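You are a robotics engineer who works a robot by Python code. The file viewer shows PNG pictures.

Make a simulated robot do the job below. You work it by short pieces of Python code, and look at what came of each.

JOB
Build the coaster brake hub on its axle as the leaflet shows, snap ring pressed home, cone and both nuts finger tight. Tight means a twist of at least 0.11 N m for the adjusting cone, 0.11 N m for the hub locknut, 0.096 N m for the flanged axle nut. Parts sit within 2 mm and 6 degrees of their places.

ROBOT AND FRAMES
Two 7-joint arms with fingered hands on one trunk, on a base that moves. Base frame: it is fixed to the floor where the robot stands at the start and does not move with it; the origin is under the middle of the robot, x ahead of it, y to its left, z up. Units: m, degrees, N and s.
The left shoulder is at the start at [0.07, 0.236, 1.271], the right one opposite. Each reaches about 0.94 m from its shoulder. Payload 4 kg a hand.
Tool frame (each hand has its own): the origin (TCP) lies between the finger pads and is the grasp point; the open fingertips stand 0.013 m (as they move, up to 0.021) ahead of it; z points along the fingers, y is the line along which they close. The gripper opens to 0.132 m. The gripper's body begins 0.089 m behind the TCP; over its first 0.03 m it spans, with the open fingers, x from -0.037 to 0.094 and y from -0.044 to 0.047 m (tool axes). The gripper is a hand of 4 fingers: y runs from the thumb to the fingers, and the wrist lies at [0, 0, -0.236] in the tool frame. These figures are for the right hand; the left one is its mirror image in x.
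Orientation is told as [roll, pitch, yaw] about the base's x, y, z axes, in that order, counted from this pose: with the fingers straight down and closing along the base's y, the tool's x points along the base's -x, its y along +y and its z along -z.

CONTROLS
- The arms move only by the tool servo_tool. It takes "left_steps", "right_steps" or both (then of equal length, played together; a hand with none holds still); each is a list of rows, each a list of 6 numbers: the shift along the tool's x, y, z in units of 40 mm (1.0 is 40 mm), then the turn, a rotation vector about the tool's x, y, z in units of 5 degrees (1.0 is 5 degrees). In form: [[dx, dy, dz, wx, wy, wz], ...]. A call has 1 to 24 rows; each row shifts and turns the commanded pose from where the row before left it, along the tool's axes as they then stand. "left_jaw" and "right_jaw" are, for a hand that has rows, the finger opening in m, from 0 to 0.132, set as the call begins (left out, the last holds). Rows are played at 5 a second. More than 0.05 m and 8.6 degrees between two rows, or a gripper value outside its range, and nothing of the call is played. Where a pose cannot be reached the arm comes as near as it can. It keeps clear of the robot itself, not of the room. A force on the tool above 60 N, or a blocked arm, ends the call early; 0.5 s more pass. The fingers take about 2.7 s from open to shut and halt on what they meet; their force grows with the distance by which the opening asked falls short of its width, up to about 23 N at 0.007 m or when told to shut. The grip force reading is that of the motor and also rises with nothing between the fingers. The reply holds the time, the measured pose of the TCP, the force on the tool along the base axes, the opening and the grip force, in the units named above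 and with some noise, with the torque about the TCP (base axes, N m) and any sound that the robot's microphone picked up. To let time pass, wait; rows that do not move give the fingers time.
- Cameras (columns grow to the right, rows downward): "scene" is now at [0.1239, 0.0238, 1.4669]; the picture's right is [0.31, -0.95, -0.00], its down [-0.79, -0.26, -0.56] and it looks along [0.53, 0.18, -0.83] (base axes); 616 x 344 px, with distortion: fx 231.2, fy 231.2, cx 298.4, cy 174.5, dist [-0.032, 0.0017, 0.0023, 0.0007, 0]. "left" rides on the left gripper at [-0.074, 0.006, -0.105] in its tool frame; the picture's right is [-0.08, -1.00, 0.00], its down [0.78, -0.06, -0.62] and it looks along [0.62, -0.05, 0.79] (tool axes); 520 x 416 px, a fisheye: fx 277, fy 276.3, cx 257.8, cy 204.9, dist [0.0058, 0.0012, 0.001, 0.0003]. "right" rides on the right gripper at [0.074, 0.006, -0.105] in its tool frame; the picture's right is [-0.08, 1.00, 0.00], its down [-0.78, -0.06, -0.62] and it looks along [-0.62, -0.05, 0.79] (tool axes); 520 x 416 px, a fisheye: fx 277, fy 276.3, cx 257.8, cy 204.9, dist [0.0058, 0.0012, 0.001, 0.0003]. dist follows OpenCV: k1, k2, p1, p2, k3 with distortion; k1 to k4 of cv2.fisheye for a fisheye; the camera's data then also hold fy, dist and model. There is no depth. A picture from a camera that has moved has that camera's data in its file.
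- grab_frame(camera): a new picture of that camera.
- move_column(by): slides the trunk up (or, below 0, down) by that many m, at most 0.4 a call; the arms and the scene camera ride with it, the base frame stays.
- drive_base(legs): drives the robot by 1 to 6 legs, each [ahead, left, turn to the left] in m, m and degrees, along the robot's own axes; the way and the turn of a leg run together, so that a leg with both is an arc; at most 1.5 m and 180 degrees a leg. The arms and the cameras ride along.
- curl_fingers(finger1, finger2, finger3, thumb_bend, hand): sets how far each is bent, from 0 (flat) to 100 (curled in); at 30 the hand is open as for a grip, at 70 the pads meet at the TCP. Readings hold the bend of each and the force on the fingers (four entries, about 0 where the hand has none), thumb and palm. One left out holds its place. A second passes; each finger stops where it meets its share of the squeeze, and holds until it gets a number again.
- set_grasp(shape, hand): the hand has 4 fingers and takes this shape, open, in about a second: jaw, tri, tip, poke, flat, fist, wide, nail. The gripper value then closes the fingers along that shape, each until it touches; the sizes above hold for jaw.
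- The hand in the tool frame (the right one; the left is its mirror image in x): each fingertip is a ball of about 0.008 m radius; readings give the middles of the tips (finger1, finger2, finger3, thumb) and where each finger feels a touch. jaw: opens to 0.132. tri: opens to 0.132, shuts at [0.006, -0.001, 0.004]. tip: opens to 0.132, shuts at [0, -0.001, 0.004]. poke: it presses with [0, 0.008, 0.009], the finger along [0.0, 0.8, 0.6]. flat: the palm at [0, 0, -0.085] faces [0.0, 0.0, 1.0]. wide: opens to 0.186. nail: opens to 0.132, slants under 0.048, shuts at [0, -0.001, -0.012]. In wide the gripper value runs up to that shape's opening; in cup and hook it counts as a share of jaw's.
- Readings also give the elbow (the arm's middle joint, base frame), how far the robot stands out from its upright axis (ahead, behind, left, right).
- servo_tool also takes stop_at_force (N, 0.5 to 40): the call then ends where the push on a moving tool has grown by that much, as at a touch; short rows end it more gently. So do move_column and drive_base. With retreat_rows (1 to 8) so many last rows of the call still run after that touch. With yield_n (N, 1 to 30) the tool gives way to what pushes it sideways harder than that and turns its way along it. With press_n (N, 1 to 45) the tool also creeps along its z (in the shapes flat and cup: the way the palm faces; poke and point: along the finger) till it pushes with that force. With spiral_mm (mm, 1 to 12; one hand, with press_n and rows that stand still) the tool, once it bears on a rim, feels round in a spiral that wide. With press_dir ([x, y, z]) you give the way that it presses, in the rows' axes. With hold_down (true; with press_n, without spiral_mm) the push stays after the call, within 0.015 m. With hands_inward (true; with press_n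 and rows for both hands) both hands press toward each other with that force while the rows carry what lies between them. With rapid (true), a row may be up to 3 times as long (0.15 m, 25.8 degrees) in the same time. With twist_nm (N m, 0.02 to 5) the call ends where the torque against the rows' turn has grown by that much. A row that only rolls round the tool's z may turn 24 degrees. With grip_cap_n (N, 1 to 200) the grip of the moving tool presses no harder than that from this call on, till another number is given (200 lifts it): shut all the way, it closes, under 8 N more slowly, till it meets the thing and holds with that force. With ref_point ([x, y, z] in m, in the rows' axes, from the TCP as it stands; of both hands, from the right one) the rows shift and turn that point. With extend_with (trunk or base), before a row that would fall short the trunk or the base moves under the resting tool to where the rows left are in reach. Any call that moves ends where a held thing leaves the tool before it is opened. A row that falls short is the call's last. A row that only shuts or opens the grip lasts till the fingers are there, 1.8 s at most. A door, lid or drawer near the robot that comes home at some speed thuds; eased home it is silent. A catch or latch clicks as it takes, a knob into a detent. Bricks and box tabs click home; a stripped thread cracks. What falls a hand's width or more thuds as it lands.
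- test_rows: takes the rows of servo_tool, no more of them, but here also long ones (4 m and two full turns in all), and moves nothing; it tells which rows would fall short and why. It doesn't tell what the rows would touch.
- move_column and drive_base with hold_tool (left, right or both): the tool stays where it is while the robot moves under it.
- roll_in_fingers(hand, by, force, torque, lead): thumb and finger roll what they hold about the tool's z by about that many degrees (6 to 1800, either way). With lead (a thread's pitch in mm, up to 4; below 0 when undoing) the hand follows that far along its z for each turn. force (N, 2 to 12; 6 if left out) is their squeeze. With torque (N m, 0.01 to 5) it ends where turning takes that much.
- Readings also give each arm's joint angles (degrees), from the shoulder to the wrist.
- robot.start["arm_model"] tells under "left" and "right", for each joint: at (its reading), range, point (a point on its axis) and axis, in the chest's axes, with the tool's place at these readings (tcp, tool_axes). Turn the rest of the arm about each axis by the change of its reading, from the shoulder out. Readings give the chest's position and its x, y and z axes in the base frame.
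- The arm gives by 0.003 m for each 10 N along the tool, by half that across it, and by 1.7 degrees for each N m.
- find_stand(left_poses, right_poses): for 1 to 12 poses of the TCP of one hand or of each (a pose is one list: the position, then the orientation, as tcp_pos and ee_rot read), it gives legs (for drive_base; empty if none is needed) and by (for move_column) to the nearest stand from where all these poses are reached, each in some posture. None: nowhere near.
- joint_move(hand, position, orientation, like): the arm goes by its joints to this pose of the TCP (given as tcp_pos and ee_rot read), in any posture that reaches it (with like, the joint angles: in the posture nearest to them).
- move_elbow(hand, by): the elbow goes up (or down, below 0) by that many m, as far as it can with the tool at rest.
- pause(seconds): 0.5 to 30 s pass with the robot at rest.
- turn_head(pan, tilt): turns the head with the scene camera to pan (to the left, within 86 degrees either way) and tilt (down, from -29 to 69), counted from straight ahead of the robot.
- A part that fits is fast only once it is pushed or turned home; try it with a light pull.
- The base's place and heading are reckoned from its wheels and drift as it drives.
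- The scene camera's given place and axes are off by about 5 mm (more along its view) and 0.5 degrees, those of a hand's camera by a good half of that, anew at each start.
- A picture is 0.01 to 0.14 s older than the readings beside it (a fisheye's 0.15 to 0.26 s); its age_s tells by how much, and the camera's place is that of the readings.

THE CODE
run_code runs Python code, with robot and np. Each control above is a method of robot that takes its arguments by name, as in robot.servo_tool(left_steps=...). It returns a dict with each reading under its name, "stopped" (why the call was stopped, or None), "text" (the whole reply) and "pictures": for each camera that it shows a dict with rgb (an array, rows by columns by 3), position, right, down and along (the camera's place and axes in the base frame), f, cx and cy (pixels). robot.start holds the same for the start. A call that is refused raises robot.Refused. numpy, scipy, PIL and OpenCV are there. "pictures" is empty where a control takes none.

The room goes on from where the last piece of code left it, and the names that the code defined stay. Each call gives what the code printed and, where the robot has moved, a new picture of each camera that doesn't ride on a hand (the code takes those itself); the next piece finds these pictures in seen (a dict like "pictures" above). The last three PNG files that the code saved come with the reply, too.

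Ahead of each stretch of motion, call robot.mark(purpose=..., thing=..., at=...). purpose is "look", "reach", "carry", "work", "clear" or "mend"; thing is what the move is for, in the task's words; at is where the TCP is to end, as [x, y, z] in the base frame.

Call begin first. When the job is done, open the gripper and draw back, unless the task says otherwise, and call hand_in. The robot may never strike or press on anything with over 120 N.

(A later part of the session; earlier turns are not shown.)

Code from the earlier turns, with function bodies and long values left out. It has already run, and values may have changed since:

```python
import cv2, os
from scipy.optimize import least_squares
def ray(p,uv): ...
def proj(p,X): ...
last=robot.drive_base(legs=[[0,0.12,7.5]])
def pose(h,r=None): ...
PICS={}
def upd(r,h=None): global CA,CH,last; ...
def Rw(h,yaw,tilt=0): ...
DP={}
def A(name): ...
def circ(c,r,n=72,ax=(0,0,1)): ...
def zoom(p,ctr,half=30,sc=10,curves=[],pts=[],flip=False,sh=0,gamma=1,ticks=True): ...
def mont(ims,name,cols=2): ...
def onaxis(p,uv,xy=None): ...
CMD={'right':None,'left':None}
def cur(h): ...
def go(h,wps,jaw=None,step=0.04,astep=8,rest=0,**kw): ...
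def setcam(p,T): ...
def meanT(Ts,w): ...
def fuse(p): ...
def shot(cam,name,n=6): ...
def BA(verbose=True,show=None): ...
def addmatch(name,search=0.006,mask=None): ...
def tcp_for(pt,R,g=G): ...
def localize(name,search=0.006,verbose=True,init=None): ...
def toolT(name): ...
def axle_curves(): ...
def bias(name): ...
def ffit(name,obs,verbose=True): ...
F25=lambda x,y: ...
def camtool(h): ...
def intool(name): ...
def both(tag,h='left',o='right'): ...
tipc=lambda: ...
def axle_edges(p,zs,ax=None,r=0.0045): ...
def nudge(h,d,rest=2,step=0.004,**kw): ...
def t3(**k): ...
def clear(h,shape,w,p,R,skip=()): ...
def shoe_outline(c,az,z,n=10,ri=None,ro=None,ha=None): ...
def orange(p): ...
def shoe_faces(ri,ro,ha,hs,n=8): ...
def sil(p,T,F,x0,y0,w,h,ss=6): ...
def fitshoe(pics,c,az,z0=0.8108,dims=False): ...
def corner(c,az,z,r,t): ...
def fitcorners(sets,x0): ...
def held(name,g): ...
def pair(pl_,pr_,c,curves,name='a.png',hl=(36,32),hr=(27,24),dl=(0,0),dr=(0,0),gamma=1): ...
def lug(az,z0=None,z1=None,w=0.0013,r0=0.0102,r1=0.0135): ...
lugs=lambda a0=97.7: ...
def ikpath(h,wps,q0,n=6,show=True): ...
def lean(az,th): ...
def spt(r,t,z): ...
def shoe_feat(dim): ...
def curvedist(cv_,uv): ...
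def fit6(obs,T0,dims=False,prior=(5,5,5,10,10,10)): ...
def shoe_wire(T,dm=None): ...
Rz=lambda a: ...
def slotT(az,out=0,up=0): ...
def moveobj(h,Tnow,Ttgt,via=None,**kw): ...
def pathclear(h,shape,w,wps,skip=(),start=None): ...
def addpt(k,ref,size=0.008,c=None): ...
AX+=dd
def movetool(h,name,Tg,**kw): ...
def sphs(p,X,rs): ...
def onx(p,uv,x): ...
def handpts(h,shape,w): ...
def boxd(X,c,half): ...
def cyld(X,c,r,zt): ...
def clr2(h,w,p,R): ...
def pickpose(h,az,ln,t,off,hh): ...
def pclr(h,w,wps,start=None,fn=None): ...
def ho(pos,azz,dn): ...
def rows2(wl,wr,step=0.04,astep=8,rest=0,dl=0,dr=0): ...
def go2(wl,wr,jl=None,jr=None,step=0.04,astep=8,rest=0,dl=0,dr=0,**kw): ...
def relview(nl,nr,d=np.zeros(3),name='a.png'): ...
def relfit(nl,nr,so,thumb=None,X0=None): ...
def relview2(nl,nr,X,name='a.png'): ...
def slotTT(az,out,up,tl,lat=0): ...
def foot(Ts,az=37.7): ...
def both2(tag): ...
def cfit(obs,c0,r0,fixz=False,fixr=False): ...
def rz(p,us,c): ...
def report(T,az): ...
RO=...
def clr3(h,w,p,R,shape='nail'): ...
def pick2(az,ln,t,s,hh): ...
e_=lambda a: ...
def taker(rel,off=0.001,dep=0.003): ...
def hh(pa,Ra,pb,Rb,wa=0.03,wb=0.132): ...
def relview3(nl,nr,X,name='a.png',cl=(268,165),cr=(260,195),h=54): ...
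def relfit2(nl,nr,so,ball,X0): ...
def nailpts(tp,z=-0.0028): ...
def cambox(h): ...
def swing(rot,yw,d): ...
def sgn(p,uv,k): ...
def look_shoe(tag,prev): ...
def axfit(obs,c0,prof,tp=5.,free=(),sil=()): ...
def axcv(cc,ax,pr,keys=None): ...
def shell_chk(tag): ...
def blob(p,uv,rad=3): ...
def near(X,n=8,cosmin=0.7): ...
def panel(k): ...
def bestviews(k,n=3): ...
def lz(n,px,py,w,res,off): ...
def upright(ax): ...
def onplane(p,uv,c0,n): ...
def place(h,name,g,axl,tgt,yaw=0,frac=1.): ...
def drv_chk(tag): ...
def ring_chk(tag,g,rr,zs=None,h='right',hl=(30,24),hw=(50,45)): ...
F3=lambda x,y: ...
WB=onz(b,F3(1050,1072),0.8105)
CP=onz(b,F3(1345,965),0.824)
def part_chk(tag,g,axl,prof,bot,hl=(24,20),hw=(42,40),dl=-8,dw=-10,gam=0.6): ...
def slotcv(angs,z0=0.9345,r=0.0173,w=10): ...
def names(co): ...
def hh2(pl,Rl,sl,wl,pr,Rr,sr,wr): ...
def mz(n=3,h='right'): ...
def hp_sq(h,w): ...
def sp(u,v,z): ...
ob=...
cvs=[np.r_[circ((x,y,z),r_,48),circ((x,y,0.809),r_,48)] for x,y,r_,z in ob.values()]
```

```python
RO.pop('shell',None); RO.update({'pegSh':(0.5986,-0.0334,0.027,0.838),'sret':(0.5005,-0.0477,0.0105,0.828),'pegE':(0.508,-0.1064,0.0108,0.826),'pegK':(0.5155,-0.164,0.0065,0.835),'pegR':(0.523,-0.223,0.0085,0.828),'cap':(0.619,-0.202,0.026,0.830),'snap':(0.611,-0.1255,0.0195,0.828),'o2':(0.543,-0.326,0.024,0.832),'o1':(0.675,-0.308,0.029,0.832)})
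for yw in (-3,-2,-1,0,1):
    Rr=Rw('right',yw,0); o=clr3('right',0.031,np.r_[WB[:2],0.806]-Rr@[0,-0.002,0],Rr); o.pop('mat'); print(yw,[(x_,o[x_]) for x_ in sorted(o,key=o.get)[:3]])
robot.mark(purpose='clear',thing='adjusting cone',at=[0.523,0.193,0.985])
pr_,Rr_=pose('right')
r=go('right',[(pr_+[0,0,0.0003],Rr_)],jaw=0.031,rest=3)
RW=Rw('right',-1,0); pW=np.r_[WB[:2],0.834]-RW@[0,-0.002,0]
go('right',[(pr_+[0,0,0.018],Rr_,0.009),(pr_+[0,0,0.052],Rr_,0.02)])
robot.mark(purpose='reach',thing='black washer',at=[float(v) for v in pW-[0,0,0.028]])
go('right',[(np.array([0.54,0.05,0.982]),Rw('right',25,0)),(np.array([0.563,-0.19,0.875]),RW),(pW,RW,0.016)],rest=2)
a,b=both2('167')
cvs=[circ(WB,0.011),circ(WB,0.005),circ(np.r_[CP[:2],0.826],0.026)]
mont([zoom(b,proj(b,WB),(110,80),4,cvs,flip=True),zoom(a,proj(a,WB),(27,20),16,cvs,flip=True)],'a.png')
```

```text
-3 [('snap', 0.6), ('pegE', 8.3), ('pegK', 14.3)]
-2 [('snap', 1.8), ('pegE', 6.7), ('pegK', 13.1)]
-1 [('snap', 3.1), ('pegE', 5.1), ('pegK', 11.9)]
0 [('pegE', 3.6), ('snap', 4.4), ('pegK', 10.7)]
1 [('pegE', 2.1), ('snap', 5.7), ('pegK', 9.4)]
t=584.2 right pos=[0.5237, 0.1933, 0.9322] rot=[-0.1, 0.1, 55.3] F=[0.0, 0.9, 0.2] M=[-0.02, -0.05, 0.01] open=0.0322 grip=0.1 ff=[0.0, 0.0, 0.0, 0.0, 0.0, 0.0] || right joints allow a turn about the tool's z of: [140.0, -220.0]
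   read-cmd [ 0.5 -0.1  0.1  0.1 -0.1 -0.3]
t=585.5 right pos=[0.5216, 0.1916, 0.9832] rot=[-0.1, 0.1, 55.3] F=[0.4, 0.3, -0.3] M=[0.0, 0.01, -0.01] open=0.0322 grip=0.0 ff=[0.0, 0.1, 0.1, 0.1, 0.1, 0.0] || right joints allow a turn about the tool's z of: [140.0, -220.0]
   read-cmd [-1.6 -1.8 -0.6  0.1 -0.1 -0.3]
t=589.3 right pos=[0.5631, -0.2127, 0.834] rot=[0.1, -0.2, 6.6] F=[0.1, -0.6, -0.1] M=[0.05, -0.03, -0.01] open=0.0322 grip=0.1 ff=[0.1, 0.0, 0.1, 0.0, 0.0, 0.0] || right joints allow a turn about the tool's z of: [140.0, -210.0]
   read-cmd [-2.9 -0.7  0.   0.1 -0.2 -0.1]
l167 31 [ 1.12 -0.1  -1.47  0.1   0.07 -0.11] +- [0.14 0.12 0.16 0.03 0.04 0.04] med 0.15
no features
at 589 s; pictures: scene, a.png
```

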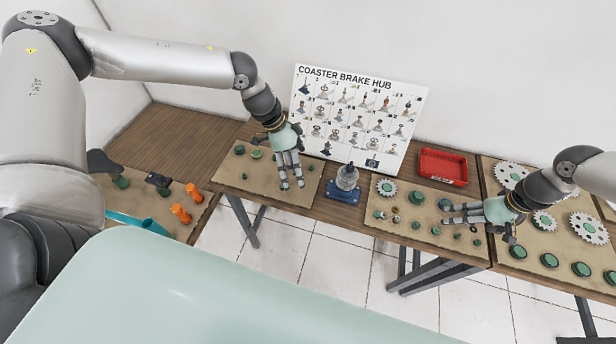

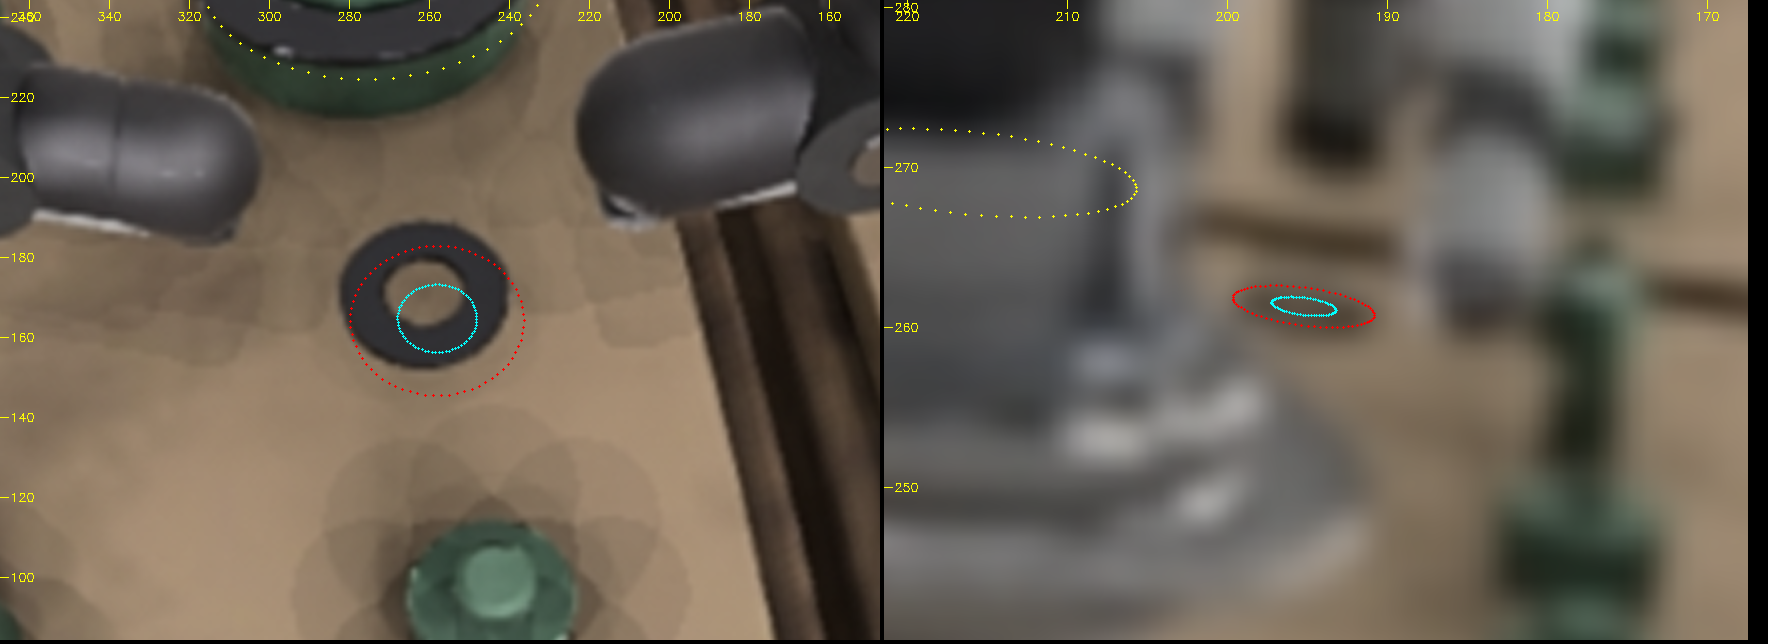

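```python
from scipy.ndimage import map_coordinates,gaussian_filter
def edges(p,c,r,ax=(0,0,1),n=48,span=3.,sign=1,ang=None,ch=None,minc=6):
    """edge points near the projected circle; sign>0: brighter outside"""
    im=p['rgb'].astype(float); g=gaussian_filter(im.mean(2) if ch is None else im@np.array(ch,float),0.5)
    C_=circ(c,r,n,ax); U=proj(p,C_); U2=proj(p,np.array(c)+(C_-np.array(c))*1.02); out=[]
    Tn=np.roll(U,-1,0)-np.roll(U,1,0)
    for i,(u,u2,t_) in enumerate(zip(U,U2,Tn)):
        if ang is not None and not ang(u): continue
        d=np.array([t_[1],-t_[0]]); d/=np.linalg.norm(d); d*=np.sign(d@(u2-u))
        s=np.arange(-span,span+.01,.1); v=map_coordinates(g,[(u[1]+s*d[1]),(u[0]+s*d[0])],order=3,mode='nearest'); dv=np.gradient(v,.1)*sign if sign else abs(np.gradient(v,.1))
        k=dv.argmax()
        if 1<k<len(s)-2 and dv[k]>minc: out.append(u+s[k]*d)
    return np.array(out)
def flatfit(p,c,r,ax,it=3,free_r=True,**kw):
    """circle in a known plane"""
    c=np.array(c,float); ax=np.array(ax,float)/np.linalg.norm(ax)
    for i in range(it):
        E=edges(p,c,r,ax,**kw); X_=np.array([p['position']+ray(p,u)*((c-p['position'])@ax)/(ray(p,u)@ax) for u in E])
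        e1=np.cross(ax,[0,1,0.01]); e1/=np.linalg.norm(e1); e2=np.cross(ax,e1); Q=np.c_[(X_-c)@e1,(X_-c)@e2]*1000
        s=least_squares(lambda x:(np.linalg.norm(Q-x[:2],axis=1)-(x[2] if free_r else r*1000))/0.2,[0,0,r*1000],loss='soft_l1')
        c=c+(s.x[0]*e1+s.x[1]*e2)/1000; r=s.x[2]/1000 if free_r else r
    print('flatfit',(c*1000).round(2),'r %.2f'%(r*1000),len(E),'rms %.2f'%(s.fun.std()*.2)); return c,r
q=intool('r167'); zt=last['right_tcp_pos'][2]-0.8105
c_0=q['position']+ray(q,(261.5,171))*(zt-q['position'][2])/ray(q,(261.5,171))[2]
cW,rW=flatfit(q,c_0,0.011,(0,0,1)); flatfit(q,cW,0.005,(0,0,1),sign=-1)
mont([np.ascontiguousarray(cv2.resize(PICS['r167']['rgb'][::-1,::-1],None,fx=2,fy=2,interpolation=cv2.INTER_CUBIC)),zoom(a,(215,262),(55,44),9,flip=True,sh=.7)],'a.png',cols=1)
```

```text
flatfit [-5.08 -0.47 23.5 ] r 11.12 48 rms 0.12
flatfit [-5.06 -0.46 23.5 ] r 4.85 48 rms 0.12
at 589 s; pictures: a.png
```

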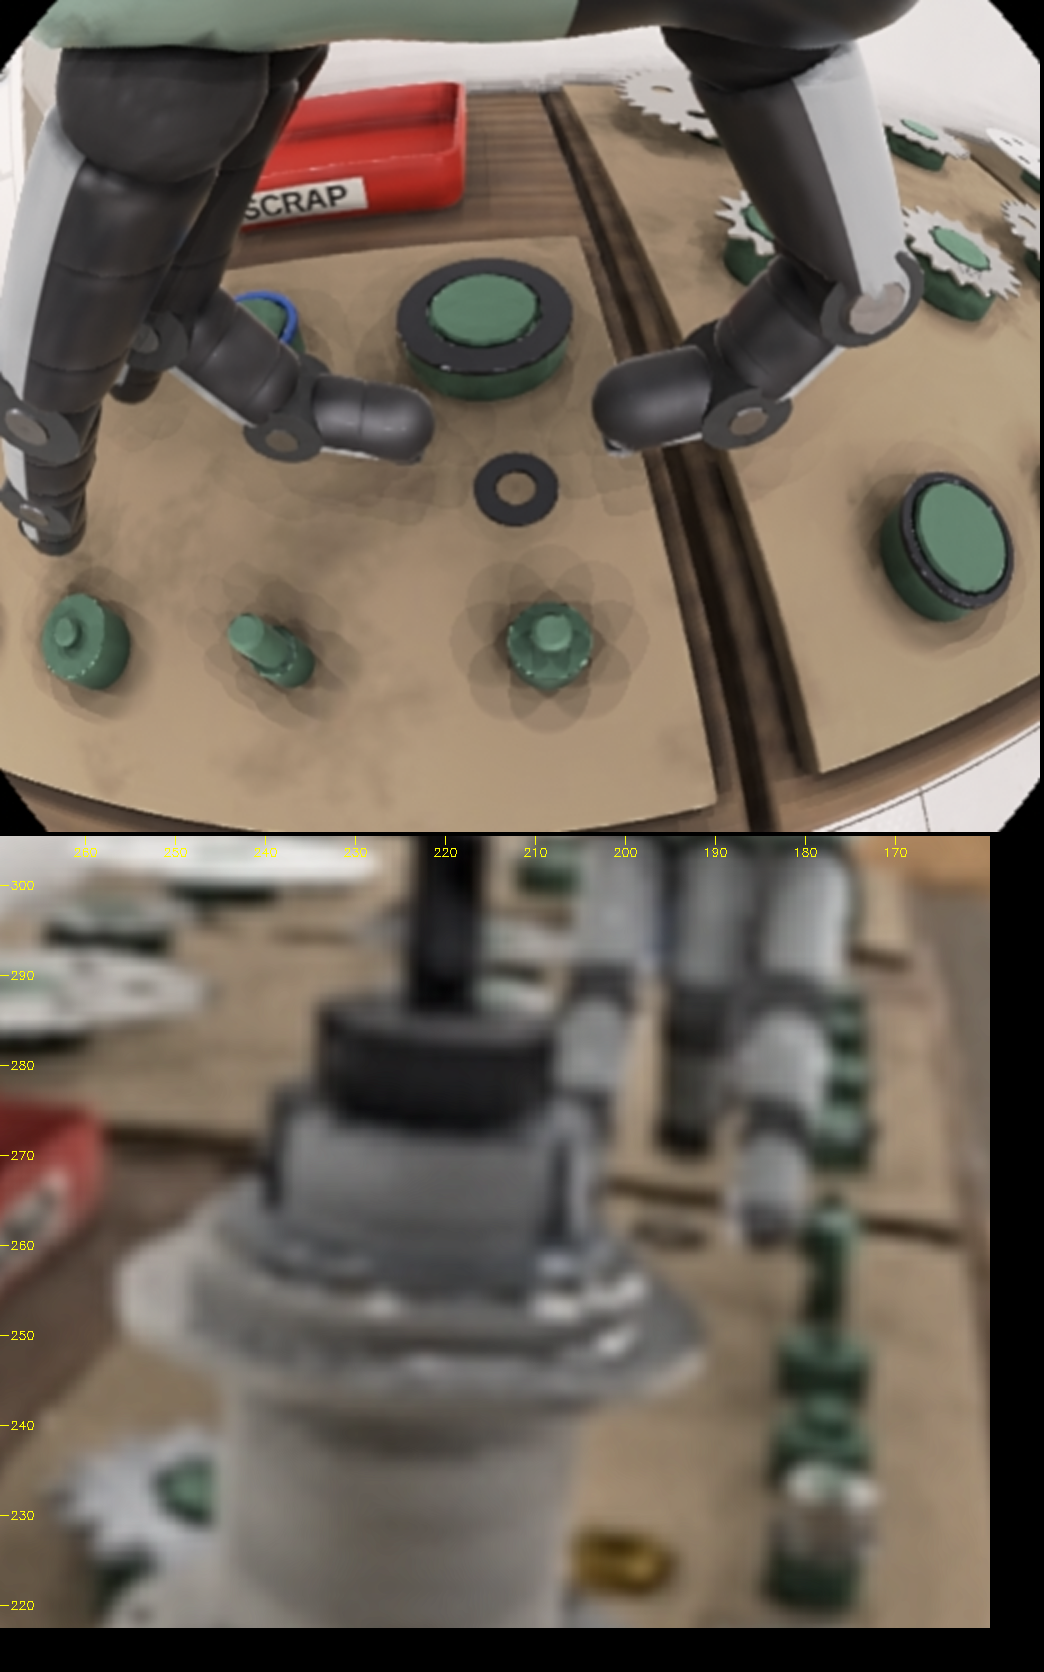

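```python
pc_,Rc_=cur('right'); d_=Rc_@np.array([cW[0],cW[1]+0.002,0])
go('right',[(pc_+d_*0.85+[0,0,-0.005],Rw('right',-0.5,0),0.008),(pc_+d_*0.85+[0,0,-0.0225],Rw('right',-0.5,0),0.006)],rest=2,stop_at_force=3)
shot('right','r168'); shot('left','l168')
q=intool('r168'); zt=last['right_tcp_pos'][2]-0.8105
cW,rW=flatfit(q,[-0.001,-0.002,zt],0.011,(0,0,1),span=5); flatfit(q,cW,0.005,(0,0,1),sign=-1)
mont([np.ascontiguousarray(cv2.resize(PICS['r168']['rgb'][::-1,::-1],None,fx=2,fy=2,interpolation=cv2.INTER_CUBIC)),zoom(PICS['l168'],(195,255),(35,25),14,flip=True,sh=.7)],'a.png',cols=1)
```

```text
t=590.8 right pos=[0.5683, -0.2103, 0.8111] rot=[0.1, -0.1, 6.6] F=[0.1, 0.0, -1.0] M=[0.0, 0.01, 0.02] open=0.0322 grip=0.1 ff=[0.0, 0.0, 0.0, 0.0, 0.0, 0.0] || right joints allow a turn about the tool's z of: [140.0, -210.0]
   read-cmd [-1.8 -0.1 -0.4  0.1 -0.1 -0.6]
flatfit [ 0.45 -3.97  0.6 ] r 11.16 48 rms 0.15
flatfit [ 0.51 -3.93  0.6 ] r 4.84 48 rms 0.29
at 591 s; pictures: scene, a.png
```

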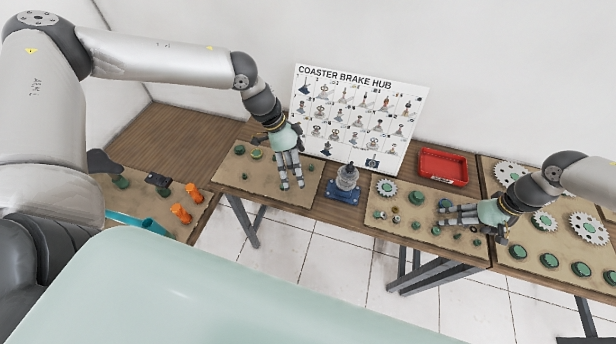

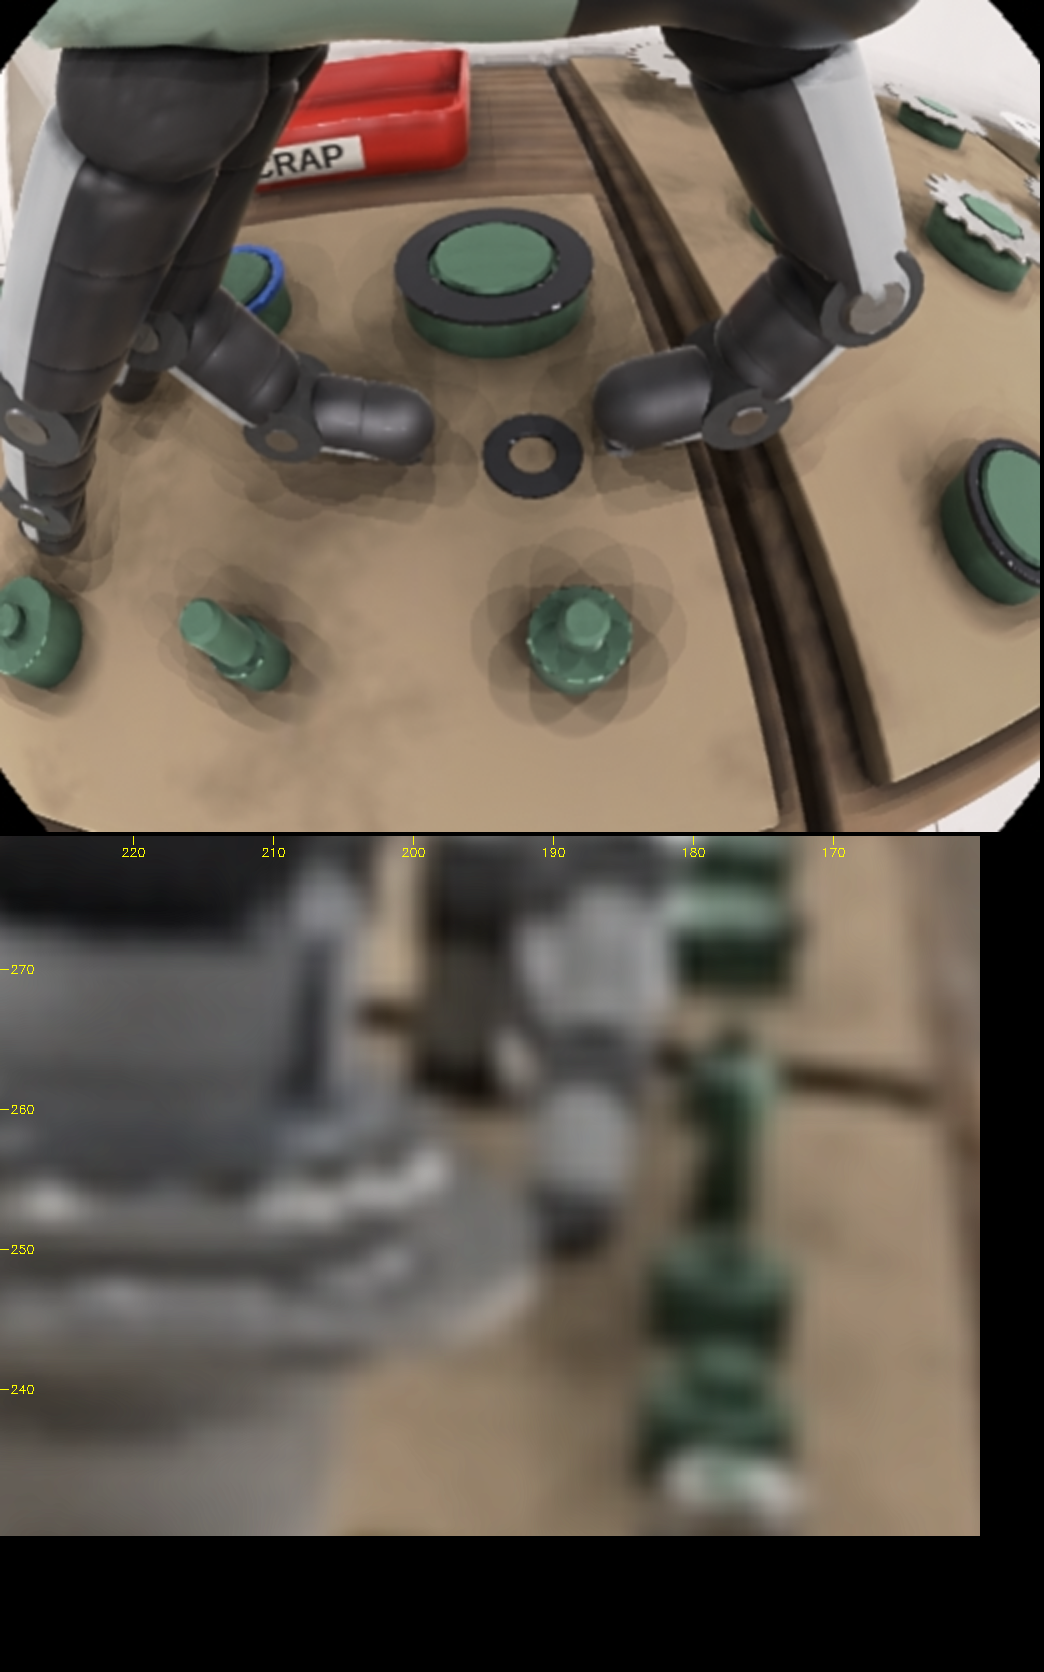

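```python
pc_,Rc_=cur('right'); d_=Rc_@np.array([0.0003,-0.0014,0])
r=go('right',[(pc_+d_+[0,0,-0.002],Rc_,0.003),(pc_+d_+[0,0,-0.009],Rc_,0.002)],stop_at_force=2)
shot('right','r169'); q=intool('r169')
cW,rW=flatfit(q,[0,-0.002,-0.0042],0.011,(0,0,1),span=5); print(last['right_fingertips'])
mont([zoom(PICS['r169'],(260,195),(80,45),10,flip=True,sh=.5,gamma=.8)],'a.png',cols=1)
```

```text
t=592.2 right pos=[0.568, -0.2109, 0.8057] rot=[0.2, -0.2, 6.6] F=[-0.3, 0.2, 1.8] M=[0.0, 0.0, -0.02] open=0.0307 grip=0.0 ff=[0.0, 0.6, 0.3, 0.0, 1.0, 0.0] STOPPED: stopped in row 5 (right hand): the force on the tool changed by as much as was asked; the commanded pose now lies on the row's line, as far along as the tool got || right joints allow a turn about the tool's z of: [140.0, -210.0] | stopped in row 5 (right hand): the force on the tool changed by as much as was asked; the commanded pose now lies on the row's line, as far along as the tool got
flatfit [-0.3  -2.86 -4.2 ] r 11.18 48 rms 0.14
[[0.0224, 0.103, -0.0125], [0.0006, 0.0227, -0.0107], [-0.0236, 0.0992, -0.0098], [0.0006, -0.0253, -0.0126]]
at 592 s; pictures: scene, a.png
```

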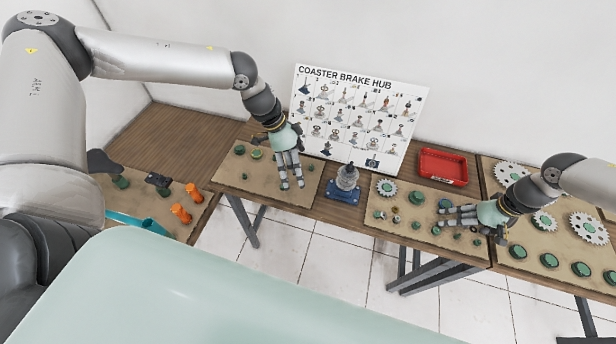

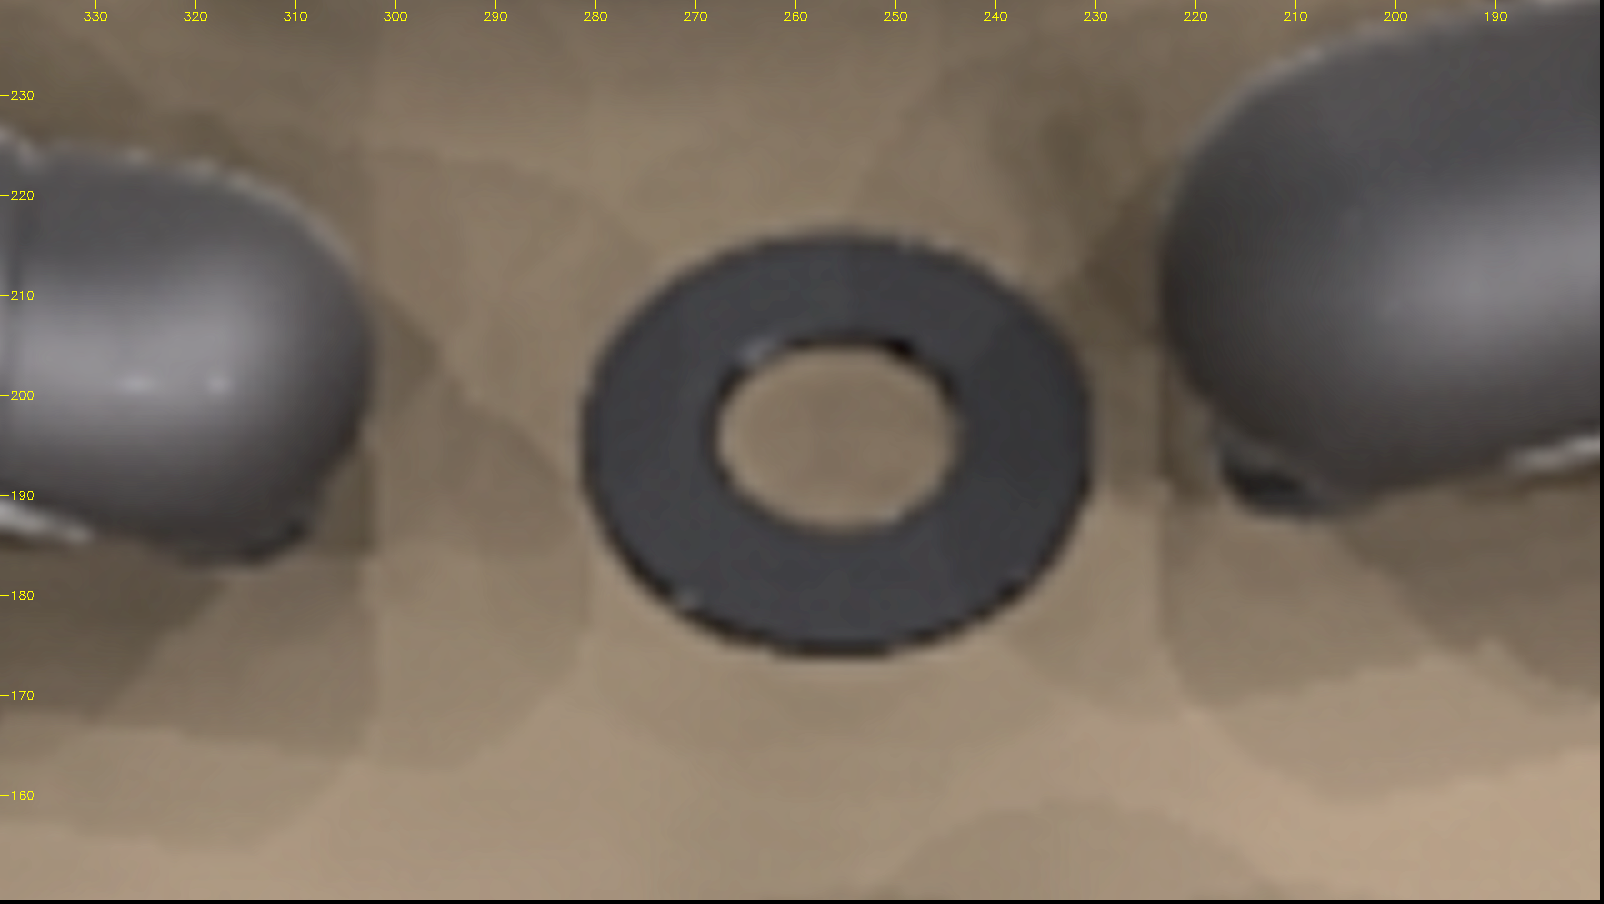

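```python
r=upd(robot.servo_tool(right_steps=[[0.]*6]*5,right_jaw=0.0,grip_cap_n=5,press_n=3),'right'); CMD['right']=None
print(last['right_fingertips'])
shot('right','r170'); q=intool('r170')
ok=0.008<r['right_opening']<0.02 and r['right_finger forces'][1]>2 and r['right_finger forces'][4]>2
if ok:
    robot.mark(purpose='carry',thing='black washer',at=[0.522,0.193,0.941])
    pc_,Rc_=cur('right'); r=go('right',[(pc_+[0,0,0.006],Rc_,0.003),(pc_+[0,0,0.03],Rc_,0.008)],rest=1)
    shot('right','r171'); print(last['right_fingertips'])
mont([zoom(PICS[n_],(260,195),(60,40),10,flip=True,sh=.5,gamma=.8) for n_ in ('r170','r171') if n_ in PICS],'a.png',cols=1)
```

```text
t=593.9 right pos=[0.5677, -0.21, 0.8057] rot=[0.7, -0.3, 7.2] F=[-0.1, 1.2, 3.9] M=[0.4, 0.03, 0.01] open=0.0141 grip=5.0 ff=[2.0, 4.3, 2.4, 0.1, 4.2, 0.0] || right joints allow a turn about the tool's z of: [140.0, -210.0]
[[0.0225, 0.0968, -0.0087], [0.0001, 0.013, -0.011], [-0.0228, 0.0967, -0.0069], [-0.0005, -0.02, -0.0113]]
t=595.3 right pos=[0.5663, -0.2111, 0.834] rot=[0.2, -0.1, 6.7] F=[-0.9, -1.2, -0.2] M=[0.01, 0.01, -0.01] open=0.014 grip=4.7 ff=[0.0, 4.3, 0.0, 0.1, 4.4, 0.0] || right joints allow a turn about the tool's z of: [140.0, -210.0]
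   read-cmd [-1.4 -1.1 -1.7 -0.5  0.1 -0.5]
[[0.0234, 0.091, -0.0028], [0.0001, 0.013, -0.011], [-0.0225, 0.0832, 0.0011], [-0.0005, -0.02, -0.0113]]
at 595 s; pictures: scene, a.png
```

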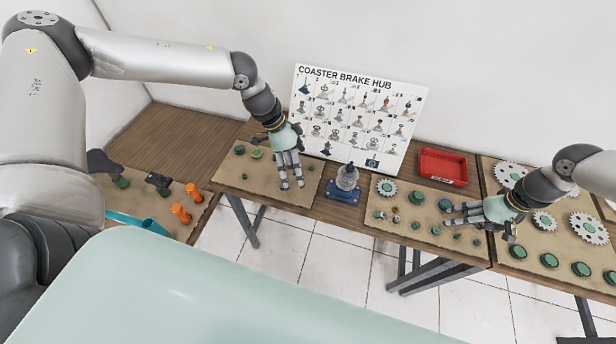

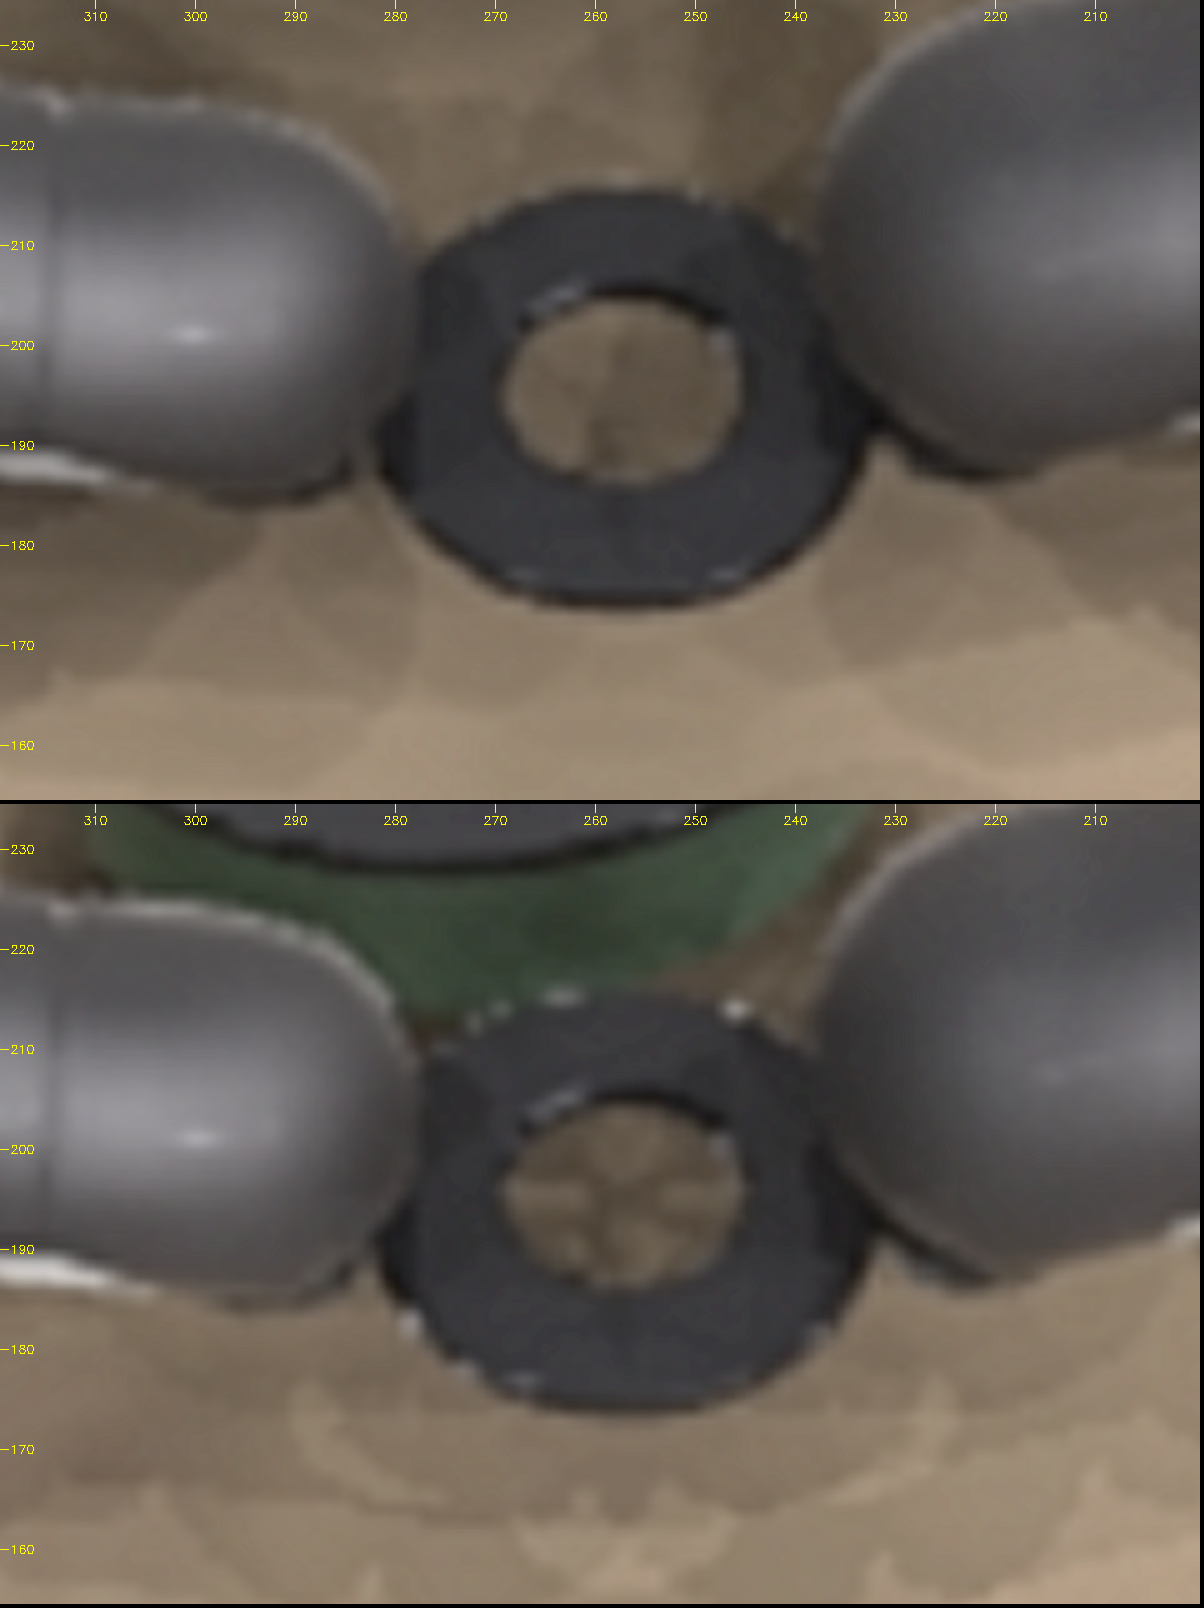

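```python
q=intool('r171'); gW,_=flatfit(q,[-0.0003,-0.0023,-0.004],0.00485,(0,0,1),sign=-1)
Rg=Rw('right',90,0)
pT=np.r_[AX[:2],0.9735]-Rg@gW
go('right',[(np.array([0.56,-0.17,0.89]),Rw('right',14,0)),(np.array([0.53,0.10,0.985]),Rw('right',82,0)),(pT+[0,-0.004,0.007],Rg,0.03),(pT,Rg,0.004)],rest=2)
def wchk(tag,g,ro,ri,refit=True):
    a,b=both2(tag)
    cc=held('r'+tag,g); print('centre-AX',((cc[:2]-AX[:2])*1000).round(2),cc[2].round(4))
    cv_=[circ(cc,ro),circ(cc,ri),circ(np.r_[AX[:2],0.9695],0.0033)]
    mont([zoom(a,proj(a,cc)+[0,-3],(22,17),21,cv_,flip=True,sh=0.7,gamma=.8),zoom(b,proj(b,cc)+[0,-5],(36,30),12,cv_,flip=True,sh=0.7,gamma=.6)],'a.png')
    return a,b,cc
a,b,cc=wchk('172',gW,0.0111,0.00485)
```

```text
flatfit [-0.24 -2.34 -4.  ] r 4.85 48 rms 0.39
t=599.9 right pos=[0.5214, 0.1928, 0.966] rot=[0.1, 0.5, 97.6] F=[-1.6, 0.8, 1.8] M=[0.01, 0.01, -0.01] open=0.014 grip=4.5 ff=[0.0, 5.9, 0.1, 0.1, 4.1, 0.0] || right joints allow a turn about the tool's z of: [180.0, -180.0]
   read-cmd [ 1.5  0.4 -3.5 -0.5  0.  -0.1]
l172 30 [ 0.5   0.72 -1.65  0.08  0.06 -0.13] +- [0.16 0.13 0.18 0.03 0.04 0.04] med 0.17
r172 27 [ 0.55  0.29 -2.04 -0.35  0.2  -0.02] +- [0.15 0.16 0.18 0.05 0.06 0.04] med 0.08
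centre-AX [1.3  0.38] 0.97
at 600 s; pictures: scene, a.png
```

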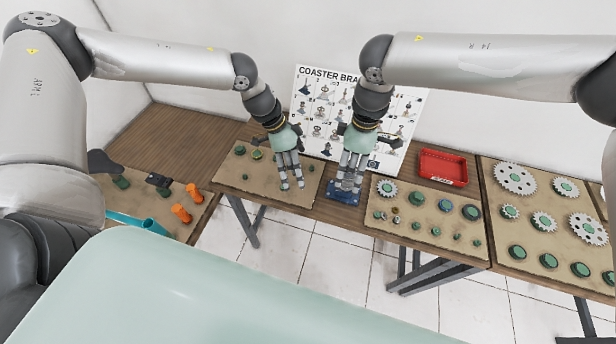

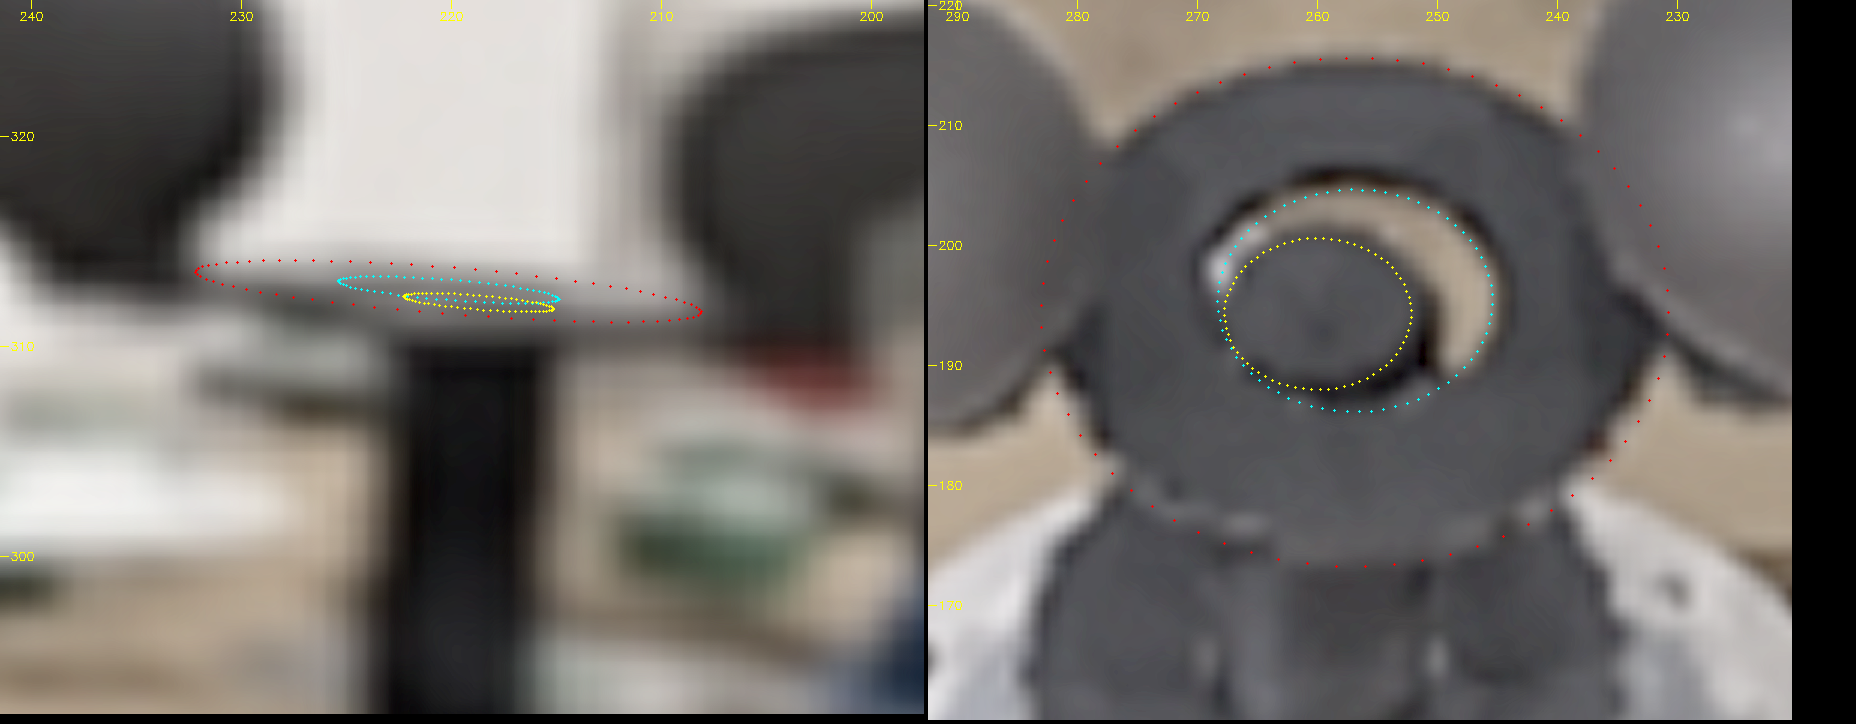

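```python
pc_,Rc_=cur('right'); d_=np.array([-0.0013,-0.0002,0])
r=go('right',[(pc_+d_,Rc_,0.003),(pc_+d_+[0,0,-0.005],Rc_,0.0025),(pc_+d_+[0,0,-0.033],Rc_,0.004)],stop_at_force=3)
a,b,cc=wchk('173',gW,0.0111,0.00485)
```

```text
t=602.3 right pos=[0.5208, 0.1914, 0.941] rot=[0.1, 0.5, 97.6] F=[-0.5, 0.3, -0.7] M=[0.03, 0.0, 0.0] open=0.0145 grip=5.2 ff=[0.1, 9.2, 0.0, 0.1, 4.6, 0.0] STOPPED: stopped in row 10 (right hand): the force on the tool changed by as much as was asked; the commanded pose now lies on the row's line, as far along as the tool got || right joints allow a turn about the tool's z of: [180.0, -180.0] | stopped in row 10 (right hand): the force on the tool changed by as much as was asked; the commanded pose now lies on the row's line, as far along as the tool got
l173 30 [ 0.73  0.94 -2.04  0.06  0.1  -0.14] +- [0.15 0.13 0.16 0.03 0.04 0.04] med 0.15
r173 20 [-0.03  0.2  -0.38 -0.04  0.04 -0.01] +- [0.16 0.21 0.27 0.06 0.09 0.06] med 0.09
centre-AX [ 1.21 -1.07] 0.9451
at 602 s; pictures: scene, a.png
```

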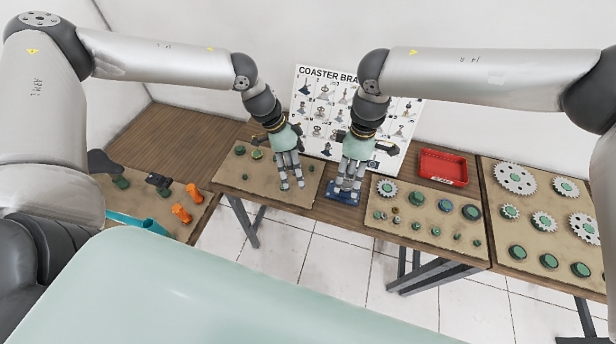

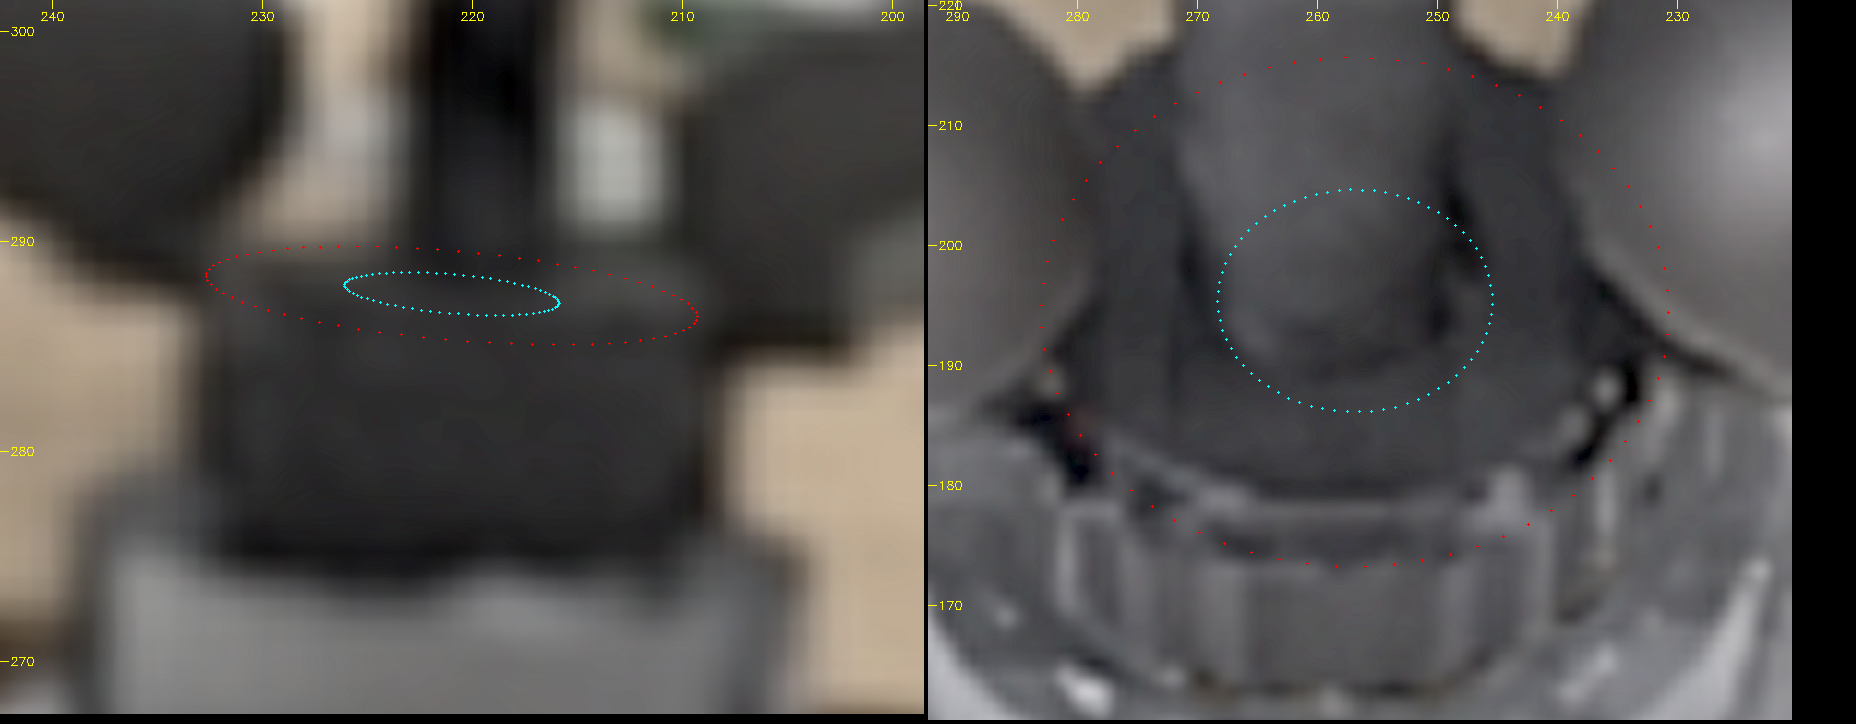

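```python
LN=np.array([0.5268,0.0227,0.8135])
c_list=[]
for n_ in PICS:
    p=PICS[n_]
    if p.get('cam')=='right' and n_ in DP:
        d=np.linalg.norm(p['position']-LN); u=proj(A(n_),LN)
        if d<0.24 and 30<u[0]<490 and 20<u[1]<390: c_list.append((round(d,3),n_,u.round()))
print(sorted(c_list,key=lambda x:x[0])[:14])
ns=[x[1] for x in sorted(c_list,key=lambda x:x[0])[:14]]
mont([zoom(A(n_),proj(A(n_),LN),(22,18),9,[circ(LN,0.0095)],flip=True,sh=.5,ticks=False) for n_ in ns[:12]],'a.png',cols=4)
RO2=dict(RO); RO.pop('nut')
for yw in range(-60,290,10):
    Rr=Rw('right',yw,0); o=clr3('right',0.027,np.r_[LN[:2],0.806]-Rr@[0,-0.002,0],Rr); o.pop('mat'); print(yw,[(x_,o[x_]) for x_ in sorted(o,key=o.get)[:3]])
```

```text
[(np.float64(0.184), 'r145', array([208., 274.])), (np.float64(0.195), 'r144', array([208., 255.])), (np.float64(0.227), 'r124', array([349., 211.]))]
-60 [('sprocket', -15.5), ('fnut', -6.4), ('sret', 22.7)]
-50 [('sprocket', -17.2), ('fnut', -0.0), ('sret', 16.1)]
-40 [('sprocket', -17.2), ('fnut', 5.1), ('plate', 8.9)]
-30 [('sprocket', -14.5), ('plate', 1.8), ('sret', 8.9)]
-20 [('sprocket', -12.5), ('plate', -1.9), ('sret', 10.0)]
-10 [('plate', -2.7), ('sprocket', -1.5), ('sret', 14.0)]
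0 [('plate', -0.6), ('pegS', 7.8), ('sprocket', 10.5)]
10 [('plate', -2.7), ('pegS', 1.2), ('swash', 5.5)]
20 [('swash', -2.0), ('plate', -1.9), ('pegS', -0.5)]
30 [('swash', -8.5), ('pegS', -2.0), ('pegSh', 7.5)]
40 [('swash', -9.5), ('pegS', -1.4), ('pegSh', 4.8)]
50 [('swash', -9.8), ('pegS', -0.8), ('pegSh', 5.0)]
60 [('swash', -8.5), ('pegS', 2.6), ('fnut', 4.7)]
70 [('swash', -3.0), ('fnut', -0.7), ('sprocket', 6.6)]
80 [('fnut', -6.7), ('sprocket', -0.9), ('swash', 4.4)]
90 [('fnut', -12.8), ('sprocket', -7.9), ('swash', 11.5)]
100 [('fnut', -16.4), ('sprocket', -12.3), ('swash', 16.6)]
110 [('sprocket', -15.4), ('fnut', -10.8), ('sret', 13.9)]
120 [('sprocket', -16.5), ('fnut', -4.6), ('sret', 1.6)]
130 [('sprocket', -14.8), ('sret', -10.1), ('fnut', 1.1)]
140 [('sprocket', -12.3), ('sret', -10.1), ('fnut', 6.3)]
150 [('sprocket', -6.4), ('sret', 0.8), ('pegE', 4.4)]
160 [('sret', -7.2), ('sprocket', 0.7), ('pegE', 9.9)]
170 [('sret', -10.1), ('pegE', 7.7), ('sprocket', 8.3)]
180 [('sret', -2.8), ('pegSh', 4.9), ('pegE', 5.4)]
190 [('pegSh', -8.2), ('swash', 3.3), ('pegS', 7.2)]
200 [('pegSh', -20.5), ('swash', -3.8), ('pegS', 1.5)]
210 [('pegSh', -24.2), ('swash', -10.8), ('pegS', -1.8)]
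220 [('pegSh', -18.7), ('swash', -11.2), ('pegS', -1.2)]
230 [('pegSh', -20.9), ('swash', -11.2), ('pegS', 2.8)]
240 [('pegSh', -24.2), ('swash', -11.2), ('fnut', 3.4)]
250 [('pegSh', -19.5), ('swash', -4.8), ('sprocket', -4.0)]
260 [('sprocket', -13.1), ('fnut', -8.5), ('pegSh', -6.3)]
270 [('sprocket', -15.4), ('fnut', -14.7), ('pegSh', 6.7)]
280 [('fnut', -18.4), ('sprocket', -17.2), ('swash', 15.4)]
at 602 s; pictures: a.png
```

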